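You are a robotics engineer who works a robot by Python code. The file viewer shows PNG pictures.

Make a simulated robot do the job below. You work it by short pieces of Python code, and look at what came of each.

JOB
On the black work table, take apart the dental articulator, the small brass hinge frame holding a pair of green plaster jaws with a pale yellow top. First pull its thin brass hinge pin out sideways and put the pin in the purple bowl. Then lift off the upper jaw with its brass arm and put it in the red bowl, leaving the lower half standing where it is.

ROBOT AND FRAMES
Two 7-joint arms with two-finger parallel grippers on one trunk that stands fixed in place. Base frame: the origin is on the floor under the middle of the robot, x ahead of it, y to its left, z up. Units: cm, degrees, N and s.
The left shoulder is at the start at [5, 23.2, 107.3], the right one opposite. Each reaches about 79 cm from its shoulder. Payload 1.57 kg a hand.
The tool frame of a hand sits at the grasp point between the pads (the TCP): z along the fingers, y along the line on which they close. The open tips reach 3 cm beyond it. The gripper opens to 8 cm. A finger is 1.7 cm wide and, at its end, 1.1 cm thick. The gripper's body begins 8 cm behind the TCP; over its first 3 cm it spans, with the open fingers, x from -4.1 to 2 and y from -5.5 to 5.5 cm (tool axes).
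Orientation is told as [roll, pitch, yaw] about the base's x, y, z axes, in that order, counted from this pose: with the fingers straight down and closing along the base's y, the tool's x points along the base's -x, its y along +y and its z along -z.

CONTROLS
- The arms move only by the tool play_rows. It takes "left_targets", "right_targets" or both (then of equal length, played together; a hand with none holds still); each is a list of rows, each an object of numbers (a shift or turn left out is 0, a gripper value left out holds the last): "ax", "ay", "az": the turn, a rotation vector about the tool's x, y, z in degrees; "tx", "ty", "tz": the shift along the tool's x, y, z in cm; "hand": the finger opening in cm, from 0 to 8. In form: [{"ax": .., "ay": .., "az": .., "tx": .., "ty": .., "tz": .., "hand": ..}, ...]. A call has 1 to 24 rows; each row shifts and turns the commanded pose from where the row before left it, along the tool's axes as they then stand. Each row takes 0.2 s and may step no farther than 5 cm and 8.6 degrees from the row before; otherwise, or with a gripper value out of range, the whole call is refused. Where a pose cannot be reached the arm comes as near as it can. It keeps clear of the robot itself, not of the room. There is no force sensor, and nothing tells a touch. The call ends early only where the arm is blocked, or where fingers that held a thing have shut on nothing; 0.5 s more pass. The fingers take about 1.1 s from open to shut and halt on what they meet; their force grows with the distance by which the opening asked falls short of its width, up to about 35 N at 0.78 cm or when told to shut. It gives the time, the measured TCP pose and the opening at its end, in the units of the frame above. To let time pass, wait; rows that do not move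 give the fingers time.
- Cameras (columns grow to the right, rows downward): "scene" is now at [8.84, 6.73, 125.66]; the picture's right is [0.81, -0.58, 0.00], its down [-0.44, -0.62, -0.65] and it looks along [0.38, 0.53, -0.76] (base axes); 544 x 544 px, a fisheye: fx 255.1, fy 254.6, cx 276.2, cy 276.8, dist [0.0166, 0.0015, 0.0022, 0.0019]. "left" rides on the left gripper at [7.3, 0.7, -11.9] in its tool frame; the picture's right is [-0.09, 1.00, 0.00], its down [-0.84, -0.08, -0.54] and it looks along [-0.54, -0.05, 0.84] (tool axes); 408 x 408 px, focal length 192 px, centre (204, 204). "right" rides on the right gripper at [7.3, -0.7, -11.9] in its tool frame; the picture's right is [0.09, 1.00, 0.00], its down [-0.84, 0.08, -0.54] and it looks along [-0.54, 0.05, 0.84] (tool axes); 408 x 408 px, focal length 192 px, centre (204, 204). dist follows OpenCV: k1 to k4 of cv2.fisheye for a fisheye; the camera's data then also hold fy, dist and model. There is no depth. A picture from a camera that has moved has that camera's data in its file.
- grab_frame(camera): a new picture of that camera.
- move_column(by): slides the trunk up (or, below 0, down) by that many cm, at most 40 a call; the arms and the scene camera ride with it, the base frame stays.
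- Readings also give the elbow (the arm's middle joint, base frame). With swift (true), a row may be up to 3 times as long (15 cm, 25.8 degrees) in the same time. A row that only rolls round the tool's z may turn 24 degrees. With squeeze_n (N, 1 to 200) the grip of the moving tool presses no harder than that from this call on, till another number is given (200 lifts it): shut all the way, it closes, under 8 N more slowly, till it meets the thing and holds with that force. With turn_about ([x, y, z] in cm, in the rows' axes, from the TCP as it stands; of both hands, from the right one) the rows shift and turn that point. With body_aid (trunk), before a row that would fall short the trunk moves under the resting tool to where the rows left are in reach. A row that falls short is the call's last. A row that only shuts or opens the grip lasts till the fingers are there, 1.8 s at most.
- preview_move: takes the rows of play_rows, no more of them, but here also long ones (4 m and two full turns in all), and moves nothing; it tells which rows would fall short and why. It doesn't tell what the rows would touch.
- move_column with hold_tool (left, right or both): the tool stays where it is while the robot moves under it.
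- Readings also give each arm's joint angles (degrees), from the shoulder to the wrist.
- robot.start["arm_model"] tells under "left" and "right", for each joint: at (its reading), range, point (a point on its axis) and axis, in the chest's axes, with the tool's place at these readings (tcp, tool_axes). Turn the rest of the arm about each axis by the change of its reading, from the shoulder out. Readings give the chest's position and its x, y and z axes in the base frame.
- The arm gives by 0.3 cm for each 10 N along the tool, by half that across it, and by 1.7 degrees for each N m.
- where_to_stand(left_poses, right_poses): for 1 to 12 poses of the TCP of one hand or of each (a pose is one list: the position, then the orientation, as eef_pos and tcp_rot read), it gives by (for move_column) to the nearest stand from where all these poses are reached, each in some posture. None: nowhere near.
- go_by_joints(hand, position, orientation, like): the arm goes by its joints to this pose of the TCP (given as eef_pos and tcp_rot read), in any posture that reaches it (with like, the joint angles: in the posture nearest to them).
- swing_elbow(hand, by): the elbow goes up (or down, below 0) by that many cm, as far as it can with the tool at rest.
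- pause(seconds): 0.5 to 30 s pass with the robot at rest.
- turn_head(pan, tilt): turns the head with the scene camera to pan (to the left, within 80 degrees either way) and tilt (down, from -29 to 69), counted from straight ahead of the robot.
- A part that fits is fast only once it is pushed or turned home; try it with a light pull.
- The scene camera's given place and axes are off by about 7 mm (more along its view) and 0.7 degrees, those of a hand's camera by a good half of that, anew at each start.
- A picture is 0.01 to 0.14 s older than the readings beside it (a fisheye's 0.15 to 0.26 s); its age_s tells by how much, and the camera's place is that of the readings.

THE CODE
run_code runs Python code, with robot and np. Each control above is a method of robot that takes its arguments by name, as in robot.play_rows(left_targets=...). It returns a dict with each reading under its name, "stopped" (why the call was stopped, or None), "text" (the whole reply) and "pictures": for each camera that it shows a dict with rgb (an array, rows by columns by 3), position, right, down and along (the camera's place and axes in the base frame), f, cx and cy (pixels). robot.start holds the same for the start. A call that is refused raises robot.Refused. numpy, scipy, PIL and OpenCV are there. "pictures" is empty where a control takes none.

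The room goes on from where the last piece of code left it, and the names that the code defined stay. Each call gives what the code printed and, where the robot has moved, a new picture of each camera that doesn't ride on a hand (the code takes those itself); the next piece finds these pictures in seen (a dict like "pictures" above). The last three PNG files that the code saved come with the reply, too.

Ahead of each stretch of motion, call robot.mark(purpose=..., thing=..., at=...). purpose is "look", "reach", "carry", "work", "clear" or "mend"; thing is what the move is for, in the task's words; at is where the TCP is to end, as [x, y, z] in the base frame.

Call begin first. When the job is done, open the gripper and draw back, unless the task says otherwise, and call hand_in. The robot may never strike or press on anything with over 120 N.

Request:
begin()

```text
The code runs in /workdir/runs/start0.
t: 0.0
left_eef_pos: [33.31, 36.16, 113.99]
left_tcp_rot: [0.0, 0.0, -0.1]
left_width: 8.03
left_joint angles: [-2.3, 129.3, 27.5, 96.3, 133.3, -104.4, 22.8]
left_elbow: [7.9, 45.22, 126.64]
right_eef_pos: [40.41, 6.51, 111.24]
right_tcp_rot: [-0.1, 0.0, -0.1]
right_width: 8.02
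right_joint angles: [115.8, -7.3, -73.8, 57.8, -73.6, 113.4, -107.7]
right_elbow: [30.73, -17.58, 120.23]
trunk travel left (down, up): [-24.1, 20.2]
chest position: [0.03, 0.05, 107.24]
chest axes: [[1.0, 0.0, 0.0], [0.0, 1.0, 0.0], [0.0, 0.0, 1.0]]
head pan, tilt: [54.3, 49.3]
at 0 s; pictures: scene
```

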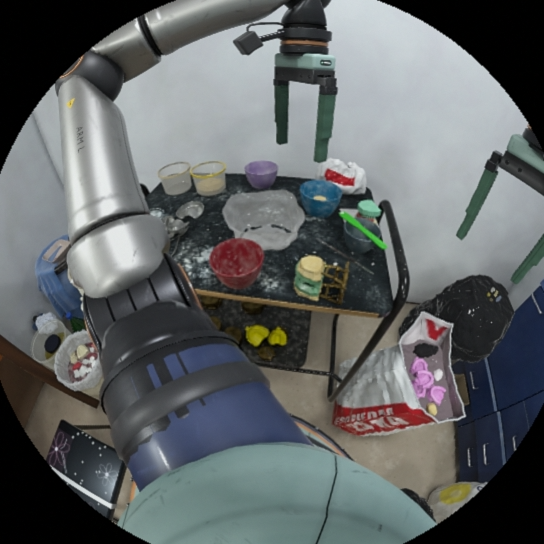

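```python
from PIL import Image
import cv2
print(robot.start.keys())
print(robot.start['text'])
print(robot.start['arm_model'])
p=robot.start['pictures']['scene']
print({k:v for k,v in p.items() if k!='rgb'})
def save(p,name,box=None,s=1):
    im=Image.fromarray(p['rgb'] if isinstance(p,dict) else p)
    if box: im=im.crop(box)
    im=im.resize((int(im.width*s),int(im.height*s)),Image.BICUBIC); im.save(name)
S0=p
save(p,'a.png',(130,140,410,340),4)
L0=robot.grab_frame(camera='left')['pictures']['left']
R0=robot.grab_frame(camera='right')['pictures']['right']
save(L0,'l.png',None,2.5);save(R0,'r.png',None,2.5)
print({k:v for k,v in L0.items() if k!='rgb'})
print({k:v for k,v in R0.items() if k!='rgb'})
```

```text
dict_keys(['stopped', 'text', 't', 'left_eef_pos', 'left_tcp_rot', 'left_width', 'left_joint angles', 'left_elbow', 'right_eef_pos', 'right_tcp_rot', 'right_width', 'right_joint angles', 'right_elbow', 'trunk travel left (down, up)', 'chest position', 'chest axes', 'head pan, tilt', 'pictures', 'arm_model'])
t: 0.0
left_eef_pos: [33.31, 36.16, 113.99]
left_tcp_rot: [0.0, 0.0, -0.1]
left_width: 8.03
left_joint angles: [-2.3, 129.3, 27.5, 96.3, 133.3, -104.4, 22.8]
left_elbow: [7.9, 45.22, 126.64]
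right_eef_pos: [40.41, 6.51, 111.24]
right_tcp_rot: [-0.1, 0.0, -0.1]
right_width: 8.02
right_joint angles: [115.8, -7.3, -73.8, 57.8, -73.6, 113.4, -107.7]
right_elbow: [30.73, -17.58, 120.23]
trunk travel left (down, up): [-24.1, 20.2]
chest position: [0.03, 0.05, 107.24]
chest axes: [[1.0, 0.0, 0.0], [0.0, 1.0, 0.0], [0.0, 0.0, 1.0]]
head pan, tilt: [54.3, 49.3]
{'left': {'at': [-2.35, 129.26, 27.48, 96.32, 133.27, -104.42, 22.81], 'range': [[-66.0, 170.0], [-23.0, 147.0], [-147.0, 147.0], [2.0, 144.0], [-164.0, 164.0], [-115.0, 115.0], [-172.0, 172.0]], 'point': [[5.0, 16.77, 0.0], [5.0, 23.21, 0.0], [5.23, 30.05, 5.59], [7.57, 45.43, 19.26], [15.96, 43.48, 22.86], [33.26, 36.2, 27.69], [33.26, 36.2, 22.19]], 'axis': [[0.0, -1.0, 0.0], [0.9992, 0.0, -0.041], [-0.0259, -0.7742, -0.6324], [0.4328, 0.5615, -0.7052], [-0.8928, 0.3755, -0.249], [-0.3877, -0.9218, 0.0], [0.0001, 0.0, 1.0]], 'slides': [False, False, False, False, False, False, False], 'tcp': [33.26, 36.2, 6.69], 'tool_axes': [[-1.0, 0.0001, 0.0001], [0.0001, 1.0, 0.0], [-0.0001, 0.0, -1.0]]}, 'right': {'at': [115.81, -7.34, -73.77, 57.78, -73.56, 113.4, -107.66], 'range': [[-66.0, 170.0], [-23.0, 147.0], [-147.0, 147.0], [2.0, 144.0], [-164.0, 164.0], [-115.0, 115.0], [-172.0, 172.0]], 'point': [[5.0, -16.77, 0.0], [5.0, -23.21, 0.0], [12.89, -22.08, 3.82], [30.83, -17.54, 13.11], [35.14, -10.37, 17.26], [40.56, 6.56, 24.97], [40.56, 6.57, 19.47]], 'axis': [[0.0, -1.0, 0.0], [0.4354, 0.0, -0.9002], [0.8928, 0.1278, 0.4318], [-0.3859, -0.2772, 0.8799], [0.2796, 0.8738, 0.3979], [-0.9524, 0.3048, -0.0001], [0.0004, 0.0008, -1.0]], 'slides': [False, False, False, False, False, False, False], 'tcp': [40.56, 6.58, 3.97], 'tool_axes': [[-1.0, 0.0016, -0.0004], [0.0016, 1.0, 0.0008], [0.0004, 0.0008, -1.0]]}}
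{'position': array([  8.84,   6.73, 125.66]), 'right': array([ 0.812 , -0.5837,  0.    ]), 'down': array([-0.4424, -0.6155, -0.6522]), 'along': array([ 0.3807,  0.5296, -0.758 ]), 'f': 255.1, 'cx': 276.2, 'cy': 276.8, 'fy': 254.6, 'dist': array([0.0166, 0.0015, 0.0022, 0.0019]), 'model': 'fisheye', 'age_s': 0.172}
{'position': array([ 25.83,  36.91, 125.8 ]), 'right': array([0.0933, 0.9956, 0.0011]), 'down': array([ 0.8372, -0.079 ,  0.5412]), 'along': array([ 0.5389, -0.0496, -0.8409]), 'f': 192.1, 'cx': 204.0, 'cy': 204.0, 'age_s': 0.048}
{'position': array([ 33.26,   5.9 , 123.11]), 'right': array([-0.0897,  0.996 ,  0.0028]), 'down': array([0.8367, 0.0738, 0.5427]), 'along': array([ 0.5402,  0.051 , -0.8399]), 'f': 192.1, 'cx': 204.0, 'cy': 204.0, 'age_s': 0.037}
at 0 s; pictures: a.png, l.png, r.png
```

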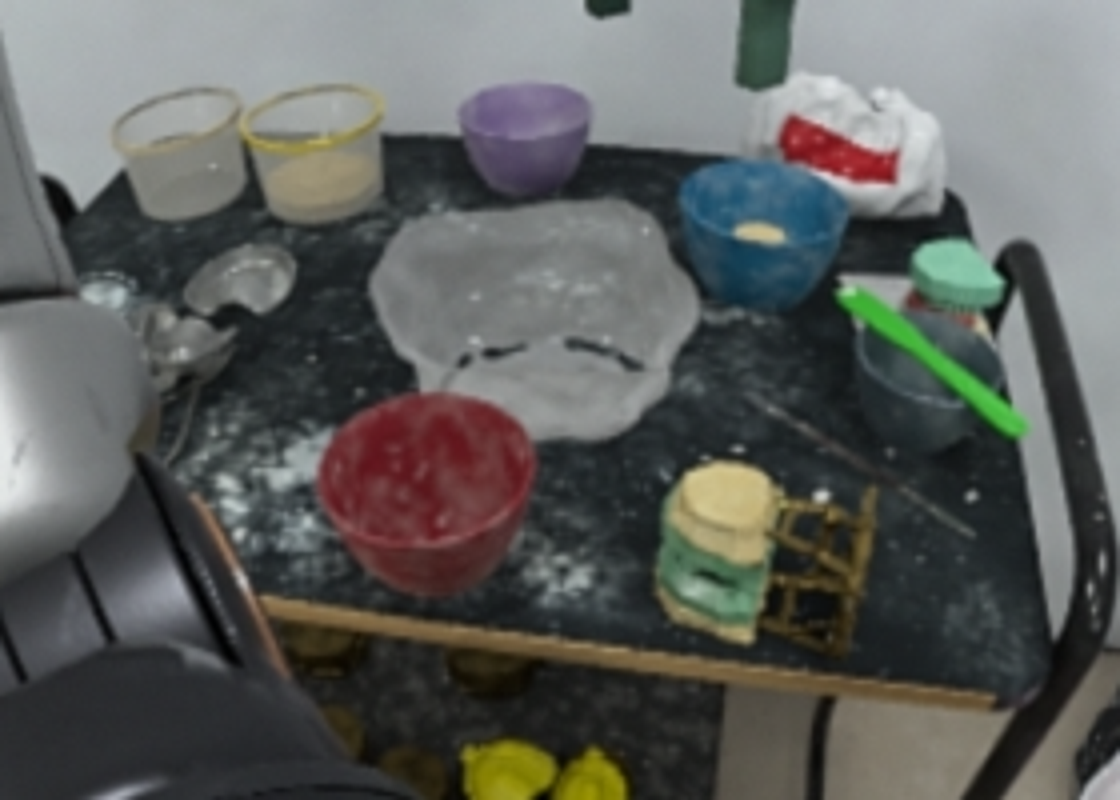

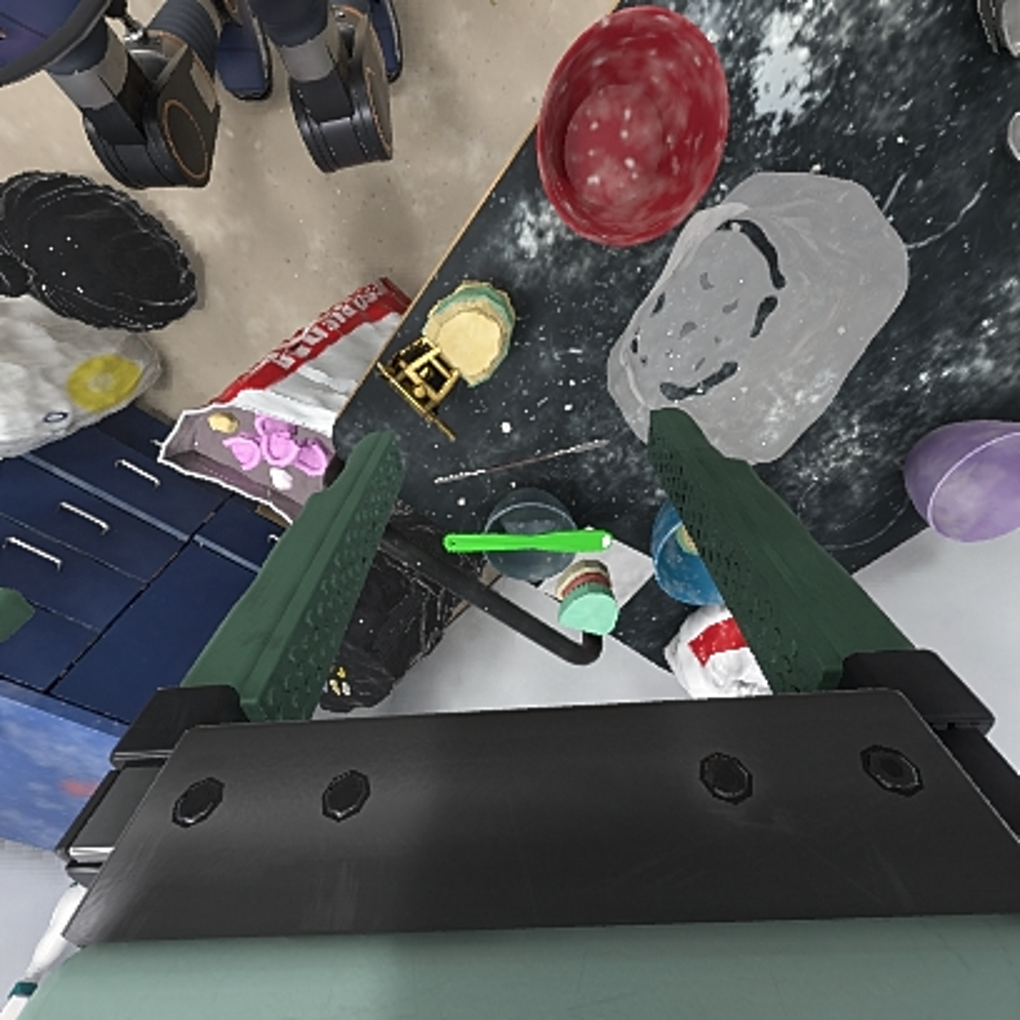

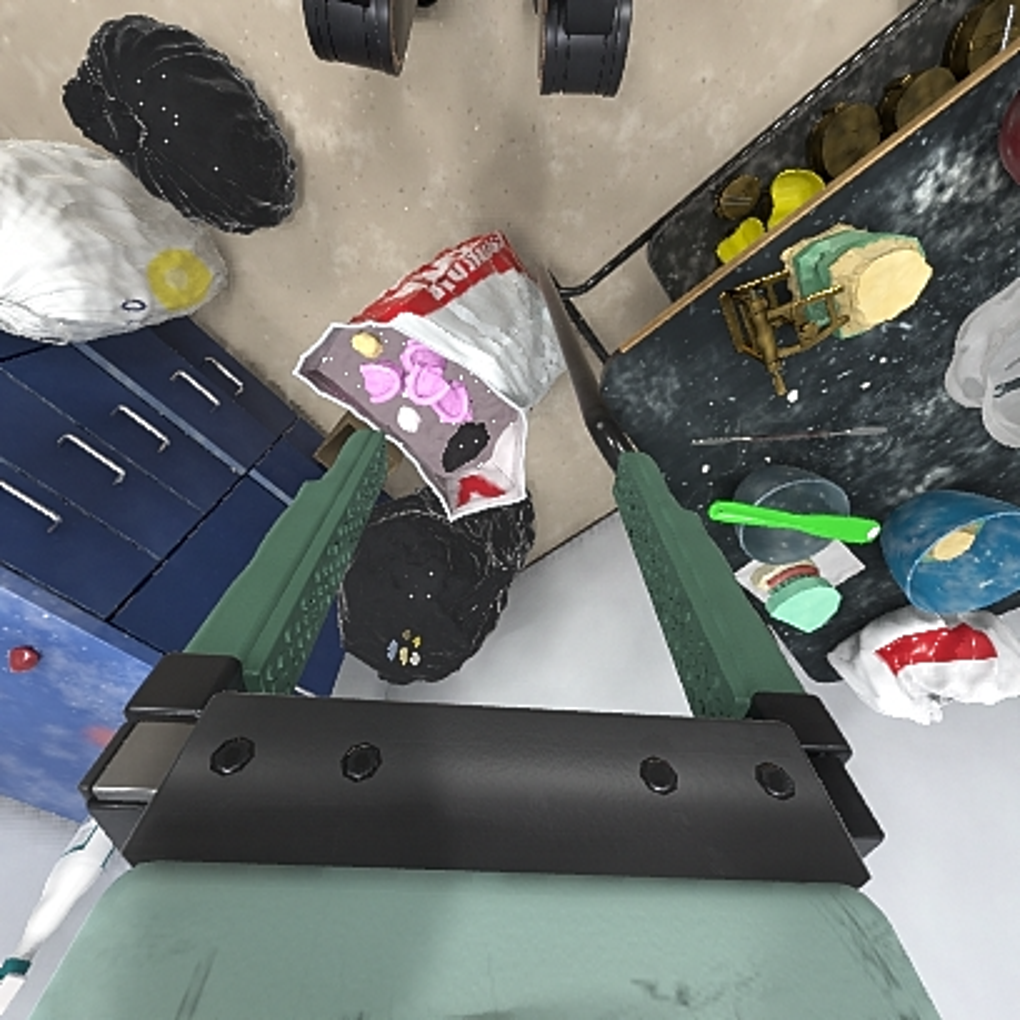

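```python
def grid(p,name,box,s,step=10):
    from PIL import ImageDraw
    im=Image.fromarray(p['rgb']).crop(box)
    im=im.resize((int(im.width*s),int(im.height*s)),Image.LANCZOS)
    d=ImageDraw.Draw(im)
    for x in range((box[0]//step+1)*step,box[2],step):
        X=(x-box[0]+.5)*s; d.line([(X,0),(X,8)],fill='cyan'); d.text((X+2,8),str(x),fill='cyan')
    for y in range((box[1]//step+1)*step,box[3],step):
        Y=(y-box[1]+.5)*s; d.line([(0,Y),(8,Y)],fill='cyan'); d.text((10,Y-4),str(y),fill='cyan')
    im.save(name); return im
grid(L0,'l.png',(140,100,220,185),12)
grid(R0,'r.png',(280,80,380,170),10)
grid(S0,'a.png',(285,245,360,312),13)
```

```text
at 0 s; pictures: l.png, r.png, a.png
```

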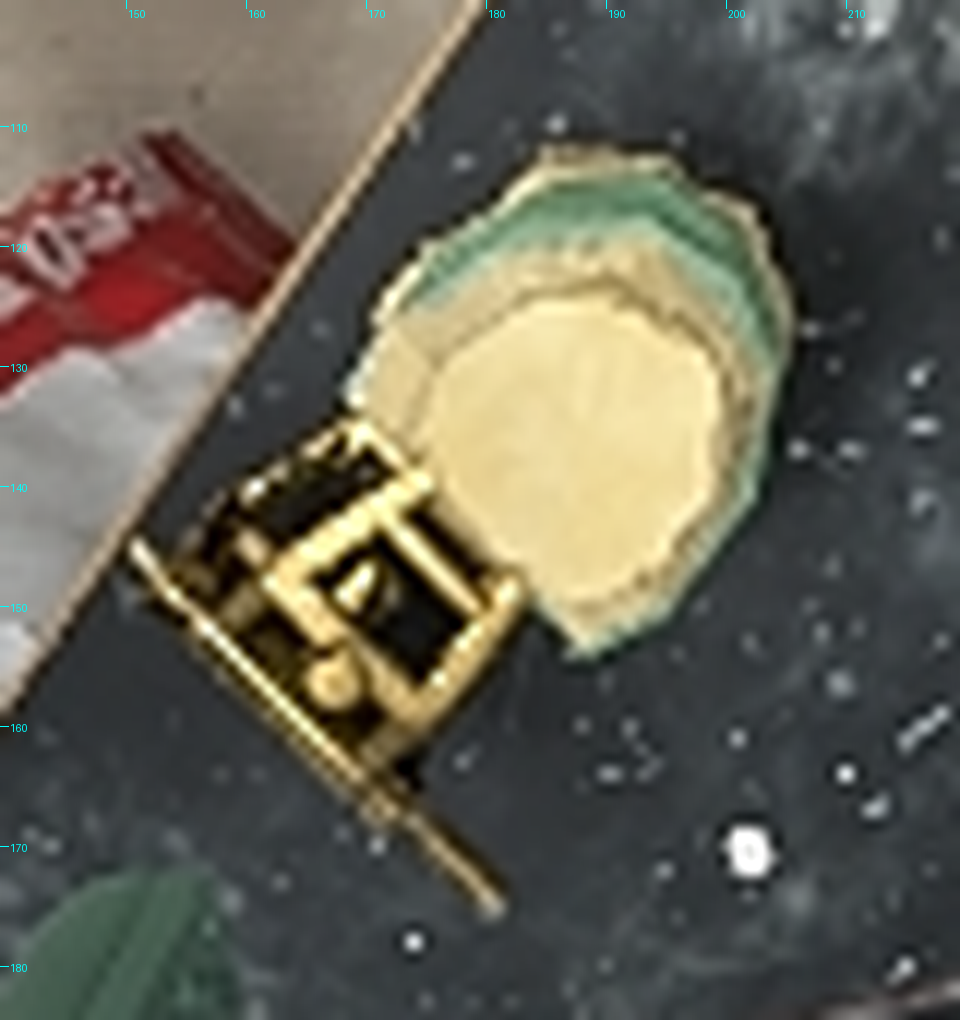

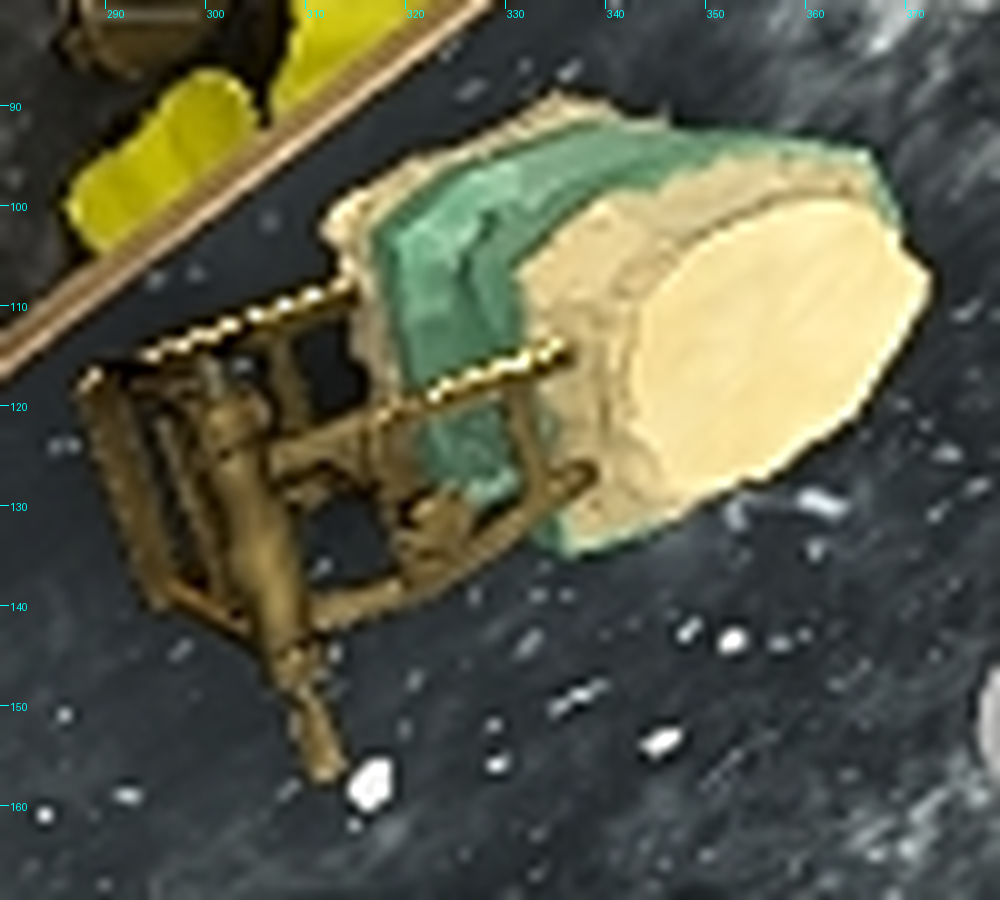

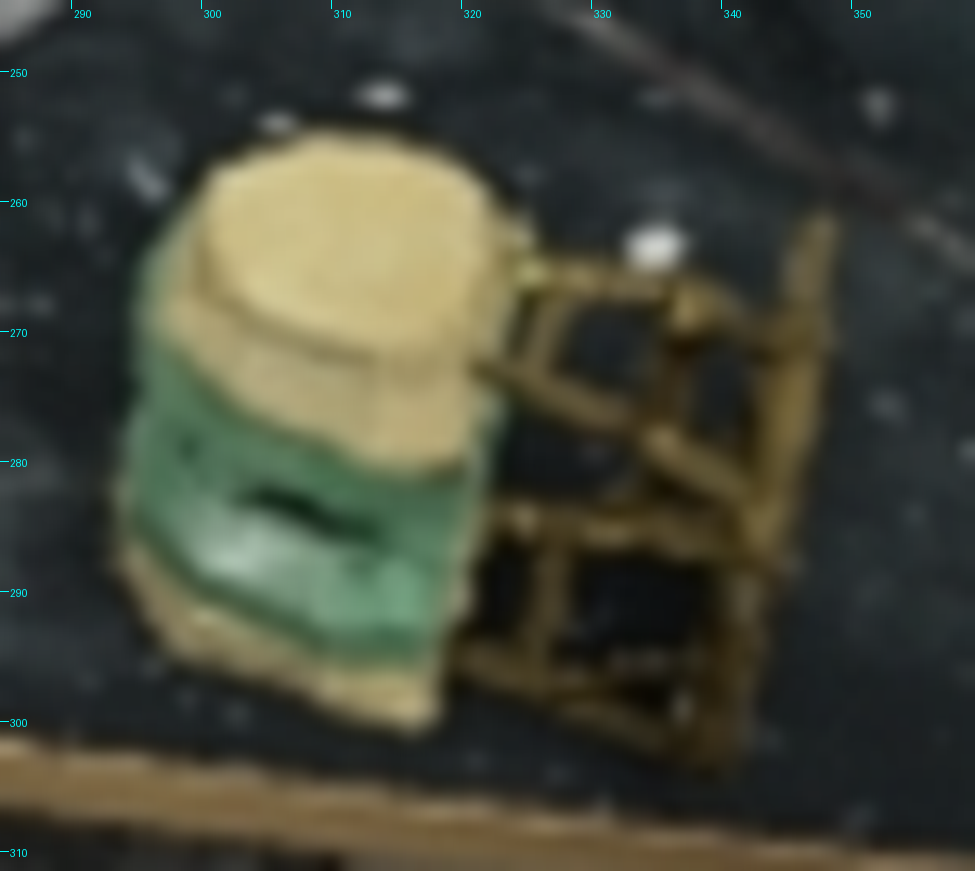

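```python
from scipy.spatial.transform import Rotation as Rot
from scipy.optimize import least_squares
np.set_printoptions(precision=2,suppress=True)
def ray(p,u,v):
    if p.get('model')=='fisheye':
        K=np.array([[p['f'],0,p['cx']],[0,p['fy'],p['cy']],[0,0,1]])
        x,y=cv2.fisheye.undistortPoints(np.array([[[u,v]]],float),K,np.array(p['dist']))[0,0]
    else:
        x,y=(u+.5-p['cx'])/p['f'],(v+.5-p['cy'])/p['f']
    d=x*np.array(p['right'])+y*np.array(p['down'])+np.array(p['along'])
    return np.array(p['position'],float),d/np.linalg.norm(d)
def proj(p,X):
    d=np.array(X,float)-p['position']; c=np.array([d@p['right'],d@p['down'],d@p['along']])
    if p.get('model')=='fisheye':
        K=np.array([[p['f'],0,p['cx']],[0,p['fy'],p['cy']],[0,0,1]])
        return cv2.fisheye.distortPoints((c[:2]/c[2]).reshape(1,1,2),K,np.array(p['dist']))[0,0]
    return np.array([p['cx']+p['f']*c[0]/c[2]-.5,p['cy']+p['f']*c[1]/c[2]-.5])
def tri(*obs):
    A=np.zeros((3,3));b=np.zeros(3)
    for p,u,v in obs:
        o,d=ray(p,u,v);M=np.eye(3)-np.outer(d,d);A+=M;b+=M@o
    X=np.linalg.solve(A,b)
    return X,[np.round(proj(p,X)-[u,v],1) for p,u,v in obs]
def onz(p,u,v,z):
    o,d=ray(p,u,v);return o+d*(z-o[2])/d[2]
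print('white dot',tri((L0,201.8,170.4),(R0,316.5,158),(S0,335,263.5)))
print('pin end',tri((L0,180.6,175),(R0,312.2,157),(S0,347.5,261.5)))
print('pin base',tri((L0,172.5,167.3),(R0,309.5,148.5),(S0,346.3,268.5)))
print('top',tri((L0,187.3,136.5),(R0,356.5,114),(S0,311.3,262.8)))
print('arm in near',tri((L0,175,139),(R0,336,114.5),(S0,321,272.5)))
print('arm in far',tri((L0,182.5,148),(R0,338.5,126.5),(S0,324.5,265.3)))
print('hinge near',tri((L0,156,151.5),(R0,302.5,119),(S0,343,288)))
print('pin near end',tri((L0,150.7,145),(R0,301,115),(S0,341.8,292)))
grid(L0,'l.png',(205,0,305,105),9)
grid(L0,'r.png',(340,150,408,230),11)
grid(S0,'a.png',(200,150,300,300),7)
```

```text
white dot (array([46.4 , 34.29, 78.93]), [array([-1.1,  3. ]), array([ 0.5, -0.3]), array([-2.6,  1.2])])
pin end (array([44.54, 29.58, 84.77]), [array([-1.,  3.]), array([ 0.5, -0.3]), array([-2.6,  1.3])])
pin base (array([42.59, 28.13, 84.97]), [array([-0.7,  3.9]), array([ 0.6, -1.5]), array([-2.5,  1.2])])
top (array([35.65, 32.59, 87.22]), [array([-1.2,  4.6]), array([ 0.9, -1.4]), array([-3.2,  1.1])])
arm in near (array([36.16, 29.9 , 86.16]), [array([-1.2,  4.5]), array([ 1.2, -1.1]), array([-3.2,  1.5])])
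arm in far (array([38.08, 31.09, 86.25]), [array([-1.5,  4.4]), array([ 0.3, -0.8]), array([-3.7,  1.1])])
hinge near (array([38.14, 24.98, 84.69]), [array([-2. ,  1.4]), array([-0.2,  2.3]), array([-3.5,  1. ])])
pin near end (array([37.06, 24.28, 84.85]), [array([-1.3,  3.5]), array([ 0.2, -0.3]), array([-3.5,  1.1])])
at 0 s; pictures: l.png, r.png, a.png
```

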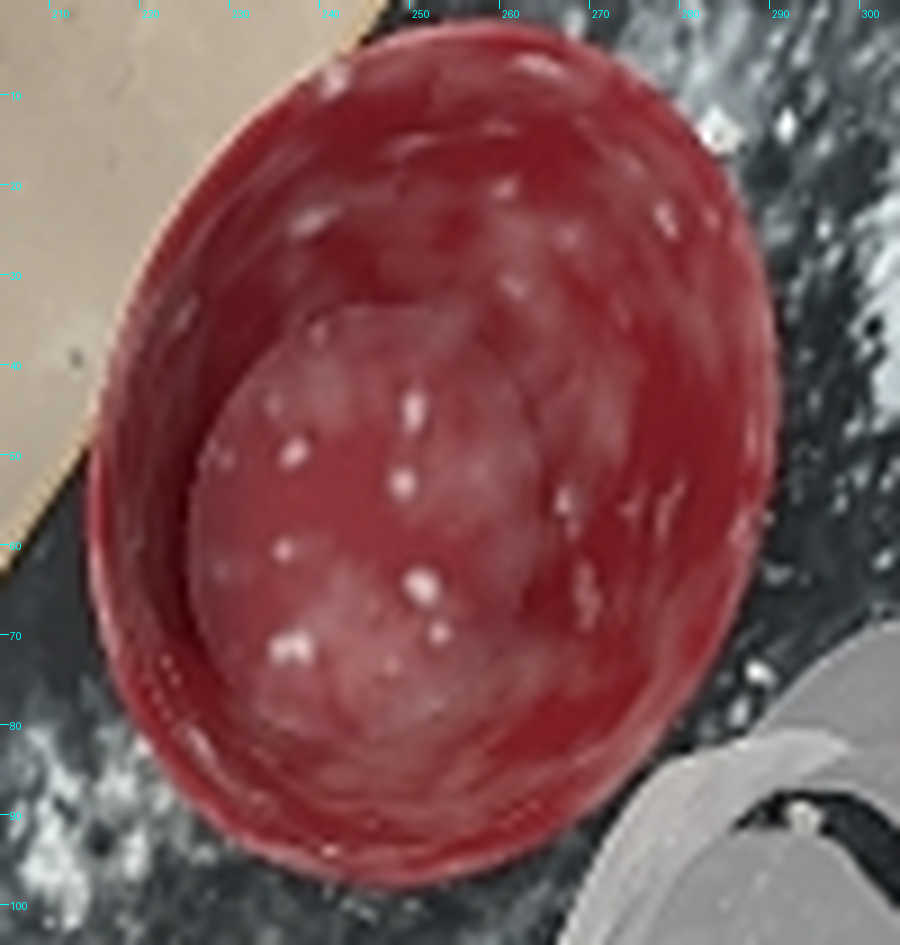

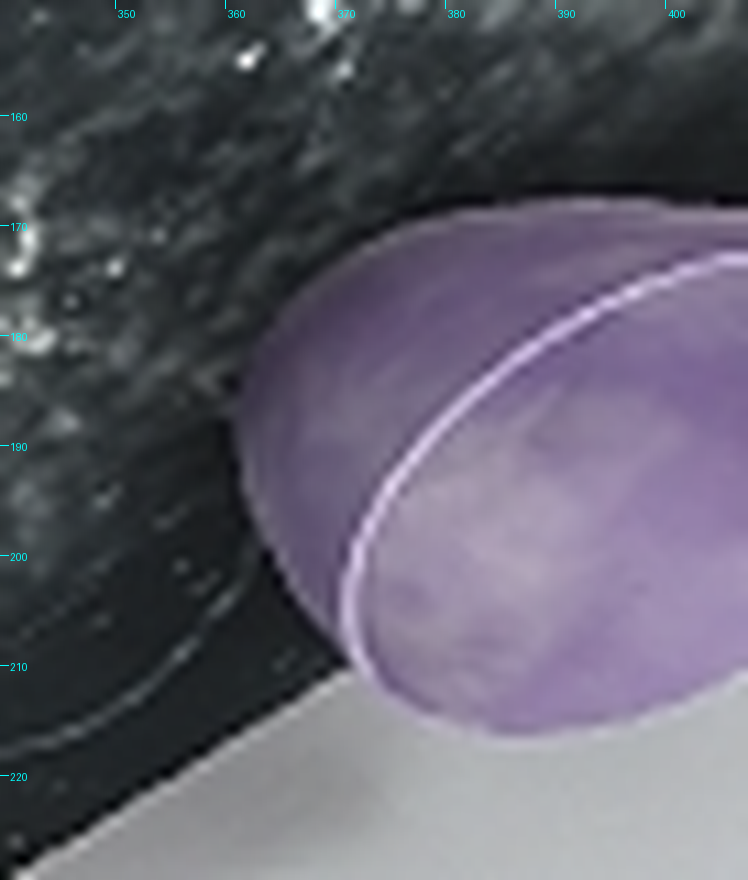

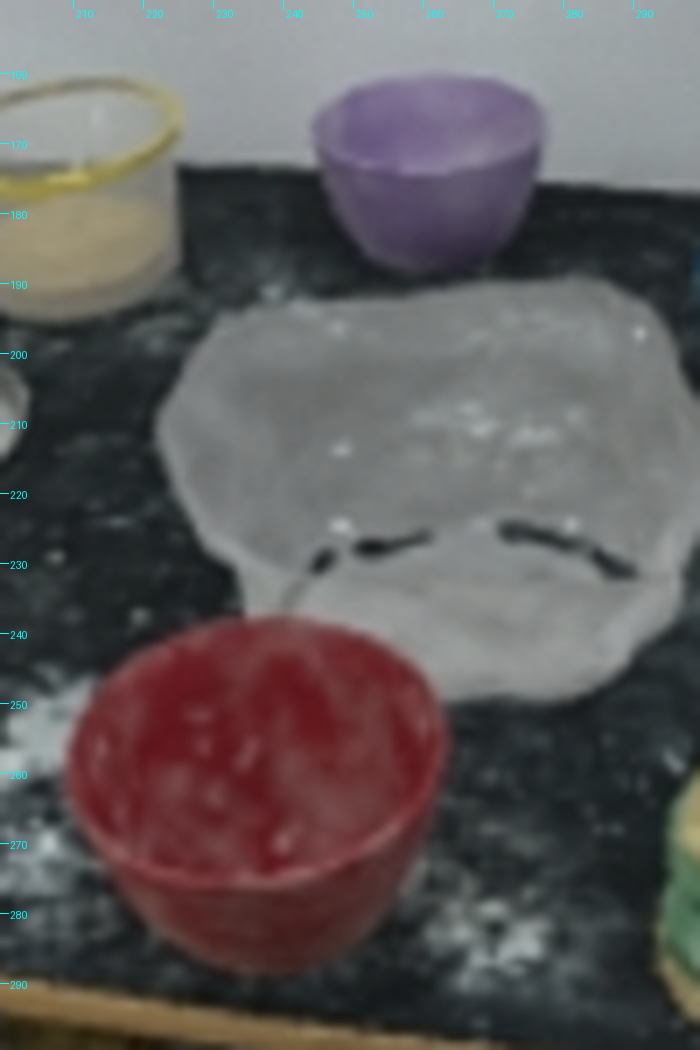

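```python
def fitcirc(obs,x0):
    def res(x):
        return [np.linalg.norm(onz(p,u,v,x[2])[:2]-x[:2])-x[3] for p,u,v in obs]
    r=least_squares(res,x0);return r.x,np.abs(r.fun).max()
def g2(p,box,s,pts): return [(p,box[0]+x/s-.5,box[1]+y/s-.5) for x,y in pts]
red=g2(L0,(205,0),9,[(480,20),(680,110),(778,400),(720,650),(560,830),(390,886),(200,800),(88,520),(150,260),(300,85)])+g2(S0,(200,150),7,[(68,765),(130,662),(280,617),(400,660),(447,740),(390,845),(250,887),(120,855)])
print('red',fitcirc(red,[25,45,86,7]))
pur=g2(L0,(340,150),11,[(740,255),(580,312),(440,415),(345,600),(400,708),(530,738),(700,695)])+g2(S0,(200,150),7,[(314,132),(360,88),(440,74),(520,92),(546,125),(500,165),(420,175),(345,163)])
print('purple',fitcirc(pur,[50,70,86,5]))
print([onz(p,u,v,79.5) for p,u,v in g2(L0,(205,0),9,[(380,305),(540,490),(350,738),(190,550)])])
def topview(p,z,name,x0=15,x1=80,y0=10,y1=85,s=12):
    ys,xs=np.meshgrid(np.linspace(y1,y0,int((y1-y0)*s)),np.linspace(x1,x0,int((x1-x0)*s)))
    d=np.stack([xs,ys,np.full_like(xs,z)],-1)-p['position']
    c=np.stack([d@p['right'],d@p['down'],d@p['along']],-1)
    n=c[...,:2]/np.maximum(c[...,2:],1e-3)
    if p.get('model')=='fisheye':
        K=np.array([[p['f'],0,p['cx']],[0,p['fy'],p['cy']],[0,0,1]])
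        uv=cv2.fisheye.distortPoints(n.reshape(-1,1,2),K,np.array(p['dist'])).reshape(n.shape)
    else: uv=n*p['f']+[p['cx']-.5,p['cy']-.5]
    im=cv2.remap(p['rgb'],uv[...,0].astype('f'),uv[...,1].astype('f'),cv2.INTER_CUBIC)
    from PIL import ImageDraw
    im=Image.fromarray(im);dr=ImageDraw.Draw(im)
    st=5 if s<30 else 1
    for x in range(int(np.ceil(x0/st))*st,int(x1),st): dr.text((2,(x1-x)*s-5),'-'+str(x),fill='cyan')
    for y in range(int(np.ceil(y0/st))*st,int(y1),st): dr.text(((y1-y)*s-1,2),'|'+str(y),fill='cyan')
    im.save(name)
topview(L0,85,'l.png');topview(R0,85,'r.png');topview(S0,85,'a.png')
print('spatula end',tri((L0,178,217),(R0,284.5,204),(S0,385.5,247)))
print('spatula tip',tri((L0,243.5,216),(R0,349.5,213),(S0,341,212.5)))
print('rail',tri((L0,237,263),(S0,385,201)))
```

```text
red (array([23.9 , 44.56, 86.81,  6.11]), np.float64(1.1908051387182095))
purple (array([54.3 , 80.69, 85.96,  6.07]), np.float64(1.0390610730229826))
[array([19.46, 45.48, 79.5 ]), array([22.78, 48.95, 79.5 ]), array([26.87, 45.01, 79.5 ]), array([23.11, 41.52, 79.5 ])]
spatula end (array([56.02, 27.1 , 85.37]), [array([-1. ,  2.3]), array([-0.2,  0. ]), array([-2.5,  1. ])])
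spatula tip (array([57.74, 44.39, 84.67]), [array([-1.2,  1.9]), array([-0.2,  0.5]), array([-2.4,  0.8])])
rail (array([79.77, 43.16, 82.1 ]), [array([-0.6,  2.1]), array([-1.8,  1.1])])
at 0 s; pictures: l.png, r.png, a.png
```

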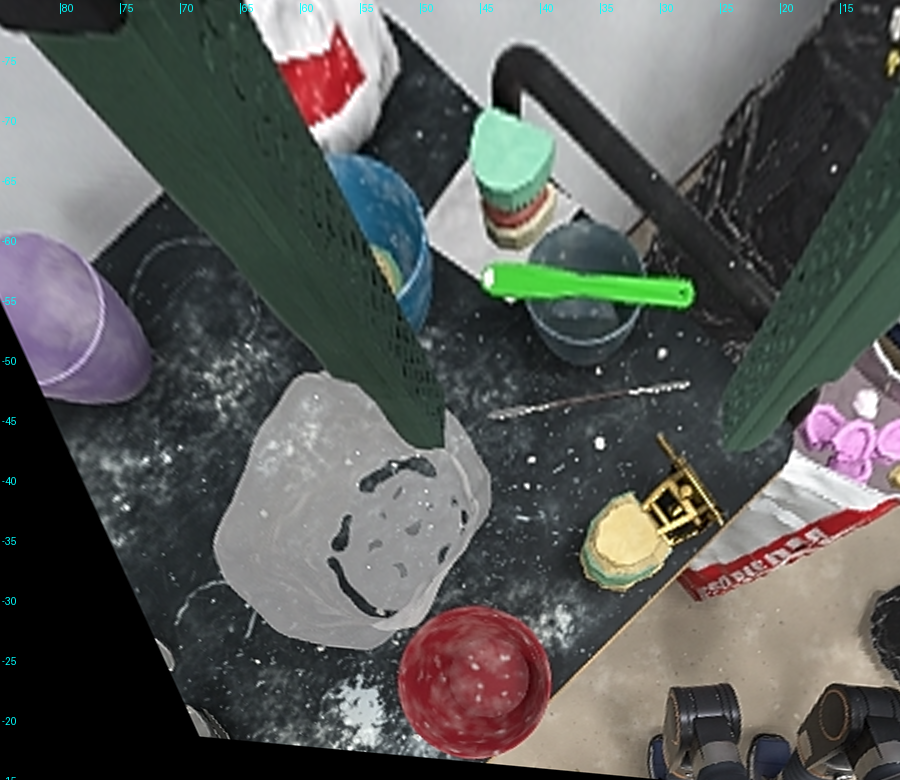

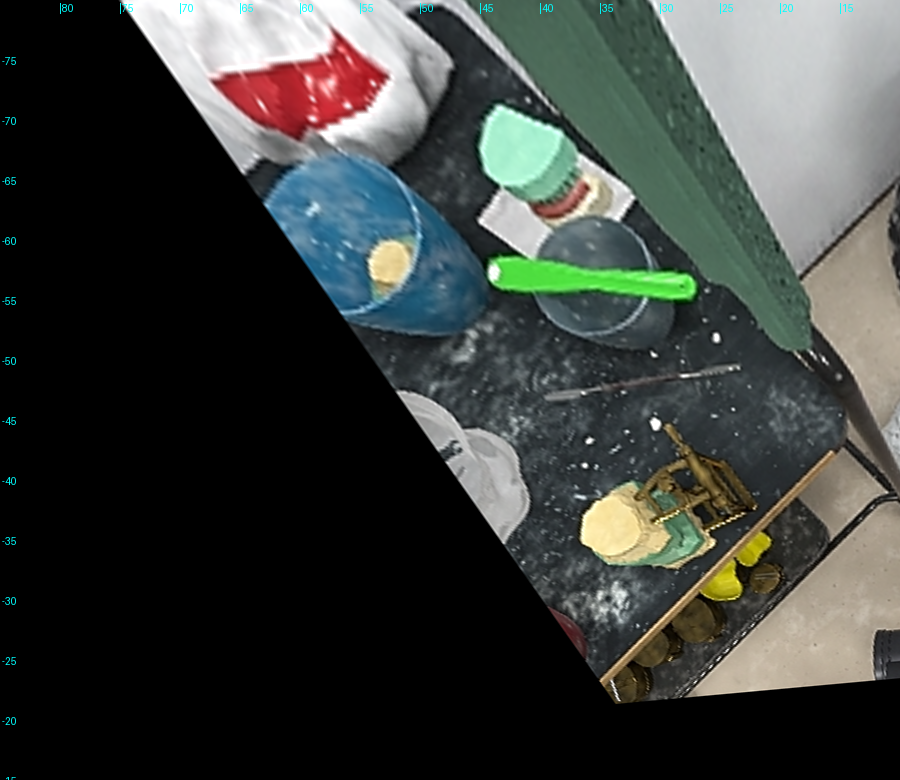

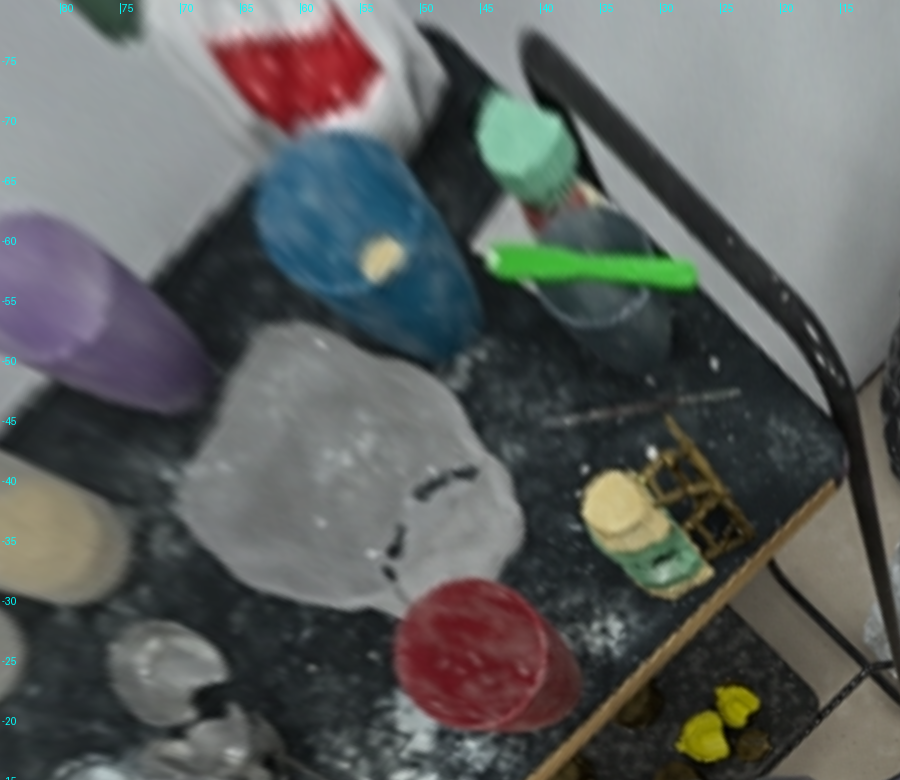

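```python
RB=np.diag([-1.,1,-1])
def Rof(rpy): return Rot.from_euler('xyz',rpy,degrees=True).as_matrix()@RB
def rpyof(R): return Rot.from_matrix(R@RB).as_euler('xyz',degrees=True)
state=robot.start
def pose(h='left'): return np.array(state[h+'_eef_pos'],float),Rof(state[h+'_tcp_rot'])
def rows_from(poses,h='left',start=None):
    p,R=start or pose(h);rows=[]
    for q,Q,w in poses:
        t=R.T@(np.array(q)-p);a=Rot.from_matrix(R.T@Q).as_rotvec(degrees=True)
        r=dict(tx=t[0],ty=t[1],tz=t[2],ax=a[0],ay=a[1],az=a[2])
        if w is not None:r['hand']=w
        rows.append({k:float(round(v,4)) for k,v in r.items()});p,R=np.array(q),Q
    return rows
def seg(p,R,q,Q,n,w0=None,w1=None,ease=True):
    out=[];a=Rot.from_matrix(R.T@Q).as_rotvec()
    for i in range(1,n+1):
        s=i/n
        if ease:s=0.5*s+0.5*(3*s*s-2*s**3)
        out.append((p+(np.array(q)-p)*s,R@Rot.from_rotvec(a*s).as_matrix(),None if w1 is None else (w1 if w0 is None else w0+(w1-w0)*s)))
    return out
for tilt in (50,55,60,65,70):
    for P in ([53,79.5,89],[54,80.5,89]):
        r=robot.where_to_stand(left_poses=[[43.8,29,86.8,0,0,36],[50.3,33.7,86.8,0,0,36],P+[0,-tilt,49.5]])
        print(tilt,P,r['text'])
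rows=rows_from([([43.8,29,96],Rof([0,0,36]),3),([43.8,29,86.8],Rof([0,0,36]),3),([50.3,33.7,86.8],Rof([0,0,36]),3),([48,40,98],Rof([0,-10,40]),3),([53,79.5,98],Rof([0,-62,49.5]),3),([53,79.5,89],Rof([0,-62,49.5]),3)])
print(robot.preview_move(left_targets=rows)['text'])
```

```text
50 [53, 79.5, 89] by: None
50 [54, 80.5, 89] by: None
55 [53, 79.5, 89] by: None
55 [54, 80.5, 89] by: None
60 [53, 79.5, 89] by: None
60 [54, 80.5, 89] by: None
65 [53, 79.5, 89] by: -10.0
65 [54, 80.5, 89] by: None
70 [53, 79.5, 89] by: -10.0
70 [54, 80.5, 89] by: None
left hand would fall short: row 6 (row 6: joint 1 at its end (1 is at the shoulder); short by 2.6 cm and 0.0 degrees; another posture of the arm reaches the last pose; with body_aid the robot looks for a place from which the rows are in reach)
at 0 s; pictures: scene
```

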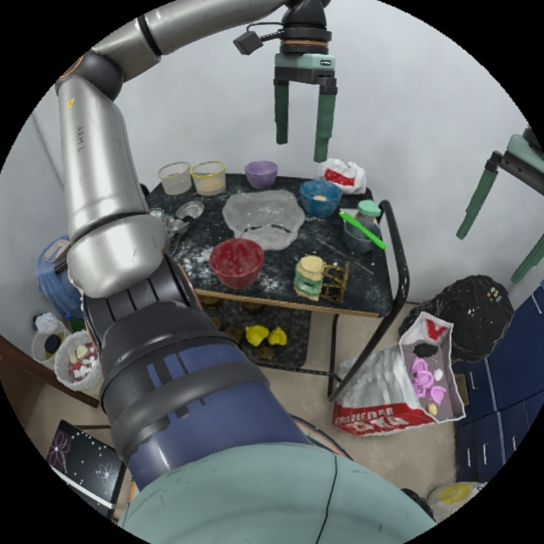

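```python
AM=robot.start['arm_model']
def fk(q,h='left',cz=107.24):
    m=AM[h];R=np.eye(3);t=np.zeros(3);pts=[]
    for i in range(7):
        a=np.array(m['axis'][i]);a=a/np.linalg.norm(a);p=np.array(m['point'][i])
        pts.append(R@p+t+[0,0,cz])
        Q=Rot.from_rotvec(a*np.radians(q[i]-m['at'][i])).as_matrix()
        t=t+R@(p-Q@p);R=R@Q
    return R@np.array(m['tcp'])+t+[0,0,cz],R@np.array(m['tool_axes']).T,pts
def ik(P,R,q0,h='left',cz=107.24,w=0.002):
    rg=np.array(AM[h]['range']);q0=np.clip(np.array(q0,float),rg[:,0]+2.01,rg[:,1]-2.01)
    def f(q):
        p,Q,_=fk(q,h,cz);return np.r_[p-P,Rot.from_matrix(Q.T@R).as_rotvec(degrees=True)*.3,(q-q0)*w]
    r=least_squares(f,q0,bounds=(rg[:,0]+2,rg[:,1]-2));return r.x,np.linalg.norm(r.fun[:6])
q0=np.array(state['left_joint angles'])
for cz in (107.24,102,97,92,87):
    q=q0
    print('cz',cz)
    for P,o in (([43.8,29,86.8],[0,0,36]),([50.3,33.7,86.8],[0,0,36]),([52,60,98],[0,-35,45]),([53,79.5,98],[0,-68,49.5]),([53,79.5,88.5],[0,-68,49.5])):
        q,e=ik(np.array(P),Rof(o),q,cz=cz);print('  ',q.round(),round(e,2),fk(q,cz=cz)[2][3])
print('family 2')
for seed in ([80,55,-80,90,-90,100,0],[80,55,80,90,90,-100,0],[80,55,-80,90,90,-100,0],[80,55,80,90,-90,100,0]):
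    q,e=ik(np.array([43.8,29,95]),Rof([0,0,36]),seed);print(q.round(),round(e,2),fk(q)[2][3])
for tilt in (60,65,70,75,80):
    for P in ([52,78.3,88.5],[53,79.5,88.5],[54,80.5,88.5]):
        print(tilt,P,robot.where_to_stand(left_poses=[P+[0,-tilt,49.5]])['text'])
```

```text
cz 107.24
   [-43. 144.  22. 103. 125. -54.  68.] 0.0 [ 22.79  40.12 123.64]
   [-53. 144.  26.  82. 130. -61.  54.] 0.0 [ 25.43  39.95 120.41]
   [-31. 131.   4.  75. 106. -46.  50.] 0.0 [ 16.58  45.5  122.74]
   [-56. 118.  16.  48.  57. -17.  81.] 0.01 [ 17.73  49.06 113.62]
   [-64. 123.   0.  52.  14. -14. 145.] 2.09 [ 20.22  47.96 112.44]
cz 102
   [-36. 143.  23. 102. 130. -61.  65.] 0.0 [ 20.7   40.15 120.38]
   [-47. 144.  26.  80. 133. -68.  52.] 0.0 [ 24.06  39.66 117.4 ]
   [-27. 132.   6.  71. 110. -53.  45.] 0.0 [ 15.86  45.04 118.64]
   [-46. 123.   3.  48.  79. -16.  66.] 0.0 [ 18.    47.88 111.68]
   [-64. 119.  16.  47.  43. -15. 101.] 0.01 [ 18.98  48.79 106.67]
cz 97
   [-31. 144.  24.  99. 134. -68.  63.] 0.0 [ 19.01  39.84 116.96]
   [-43. 145.  27.  77. 135. -75.  51.] 0.0 [ 22.98  39.35 113.96]
   [-26. 133.  11.  65. 112. -60.  40.] 0.0 [ 15.8   44.48 114.39]
   [-42. 124.   4.  44.  95. -20.  47.] 0.0 [ 17.7   47.43 108.11]
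   [-54. 118.  14.  48.  59. -17.  79.] 0.01 [ 17.7   48.97 103.82]
cz 92
   [-27. 145.  26.  94. 137. -76.  60.] 0.0 [ 17.73  39.39 113.16]
   [-40. 145.  32.  72. 134. -83.  50.] 0.0 [ 22.33  39.23 109.72]
   [-28. 134.  19.  56. 112. -69.  34.] 0.0 [ 16.51  43.84 109.7 ]
   [-42. 124.  15.  37. 100. -28.  32.] 0.0 [ 17.91  47.2  103.37]
   [-46. 120.  10.  47.  76. -19.  62.] 0.0 [ 17.3   48.48 101.03]
cz 87
   [-25. 145.  31.  88. 138. -85.  60.] 0.0 [ 17.15  39.27 108.59]
   [-41. 145.  40.  65. 131. -93.  50.] 0.0 [ 22.39  39.05 104.83]
   [-32. 137.  29.  43. 110. -78.  28.] 0.0 [ 18.41  42.53 104.84]
   [-49. 128.  30.  22. 107. -37.  16.] 0.0 [20.32 45.83 98.18]
   [-43. 120.  17.  43.  85. -26.  45.] 0.0 [16.92 48.37 96.82]
family 2
[  89.   56.  -72.  100.  -87.  107. -100.] 0.0 [ 22.94  46.65 107.66]
[  80.   54.  -59.  100.   88. -113.   80.] 0.0 [ 23.65  45.97 104.92]
[  91.   57.  -75.  100.   94. -106.   80.] 0.0 [ 22.82  46.73 108.15]
[  80.   54.  -59.  100.  -92.  113. -100.] 0.0 [ 23.65  45.97 104.93]
60 [52, 78.3, 88.5] by: -10.0
60 [53, 79.5, 88.5] by: None
60 [54, 80.5, 88.5] by: None
65 [52, 78.3, 88.5] by: -10.0
65 [53, 79.5, 88.5] by: -10.0
65 [54, 80.5, 88.5] by: None
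70 [52, 78.3, 88.5] by: -10.0
70 [53, 79.5, 88.5] by: -10.0
70 [54, 80.5, 88.5] by: None
75 [52, 78.3, 88.5] by: -10.0
75 [53, 79.5, 88.5] by: -10.0
75 [54, 80.5, 88.5] by: None
80 [52, 78.3, 88.5] by: -10.0
80 [53, 79.5, 88.5] by: -10.0
80 [54, 80.5, 88.5] by: -10.0
at 0 s; pictures: scene
```

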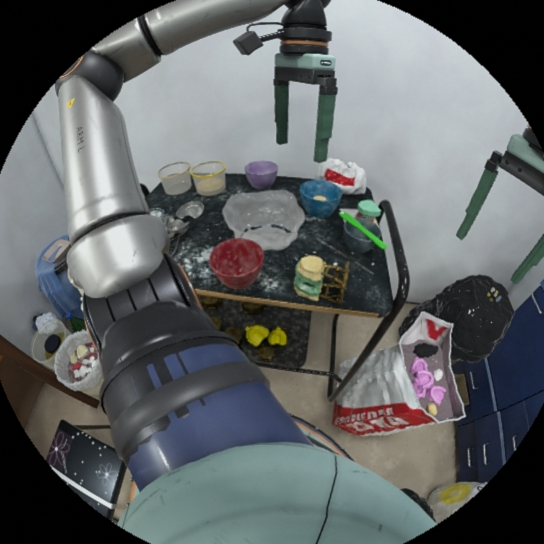

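```python
def play(poses,h='left',start=None,**kw):
    global state
    state=robot.play_rows(**{h+'_targets':rows_from(poses,h,start)},**kw);print(state['text']);return state
def cam(c): return robot.grab_frame(camera=c)['pictures'][c]
robot.mark(purpose='reach',thing='brass hinge pin',at=[43.7,29,86.8])
state=robot.move_column(by=-10);print(state['text'])
L1=cam('left');R1=cam('right');S1=cam('scene')
p,R=pose()
path=seg(p,R,[43.7,29,93],Rof([0,0,36]),7,8,3.2)
pv=robot.preview_move(left_targets=rows_from(path))['text'];print(pv)
if 'short' not in pv:
    play(path)
    L2=cam('left');R2=cam('right')
    save(L2,'l.png',None,2.5);save(R2,'r.png',None,2.5);save(L1,'a.png',None,2.5)
```

```text
t: 1.8
left_eef_pos: [33.24, 36.17, 104.09]
left_tcp_rot: [0.0, 0.0, -0.1]
left_width: 8.03
left_joint angles: [-2.3, 129.4, 27.5, 96.2, 133.3, -104.5, 22.7]
left_elbow: [7.76, 45.5, 116.46]
right_eef_pos: [40.51, 6.66, 101.3]
right_tcp_rot: [0.0, 0.0, -0.1]
right_width: 8.02
right_joint angles: [116.0, -7.4, -73.9, 57.7, -73.4, 113.4, -107.7]
right_elbow: [30.58, -17.29, 110.45]
trunk travel left (down, up): [-14.1, 30.2]
chest position: [0.07, -0.06, 97.25]
chest axes: [[1.0, 0.0, 0.0], [0.0, 1.0, 0.0], [0.0, 0.0, 1.0]]
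head pan, tilt: [54.3, 49.3]
every row is in reach
t: 3.7
left_eef_pos: [43.82, 28.97, 92.99]
left_tcp_rot: [-0.2, 0.3, 36.2]
left_width: 3.2
left_joint angles: [-33.5, 136.4, 41.1, 93.5, 127.2, -85.6, 67.4]
left_elbow: [18.48, 42.25, 115.01]
right_eef_pos: [40.52, 6.62, 101.28]
right_tcp_rot: [-0.1, 0.0, -0.1]
right_width: 8.02
right_joint angles: [115.9, -7.3, -73.9, 57.8, -73.4, 113.3, -107.7]
right_elbow: [30.66, -17.94, 110.36]
left joints allow a turn about the tool's z of: [250.0, -110.0]
trunk travel left (down, up): [-14.1, 30.2]
chest position: [0.06, -0.06, 97.27]
chest axes: [[1.0, 0.0, 0.0002], [0.0, 1.0, 0.0], [-0.0002, 0.0, 1.0]]
head pan, tilt: [54.3, 49.3]
at 4 s; pictures: scene, l.png, r.png, a.png
```

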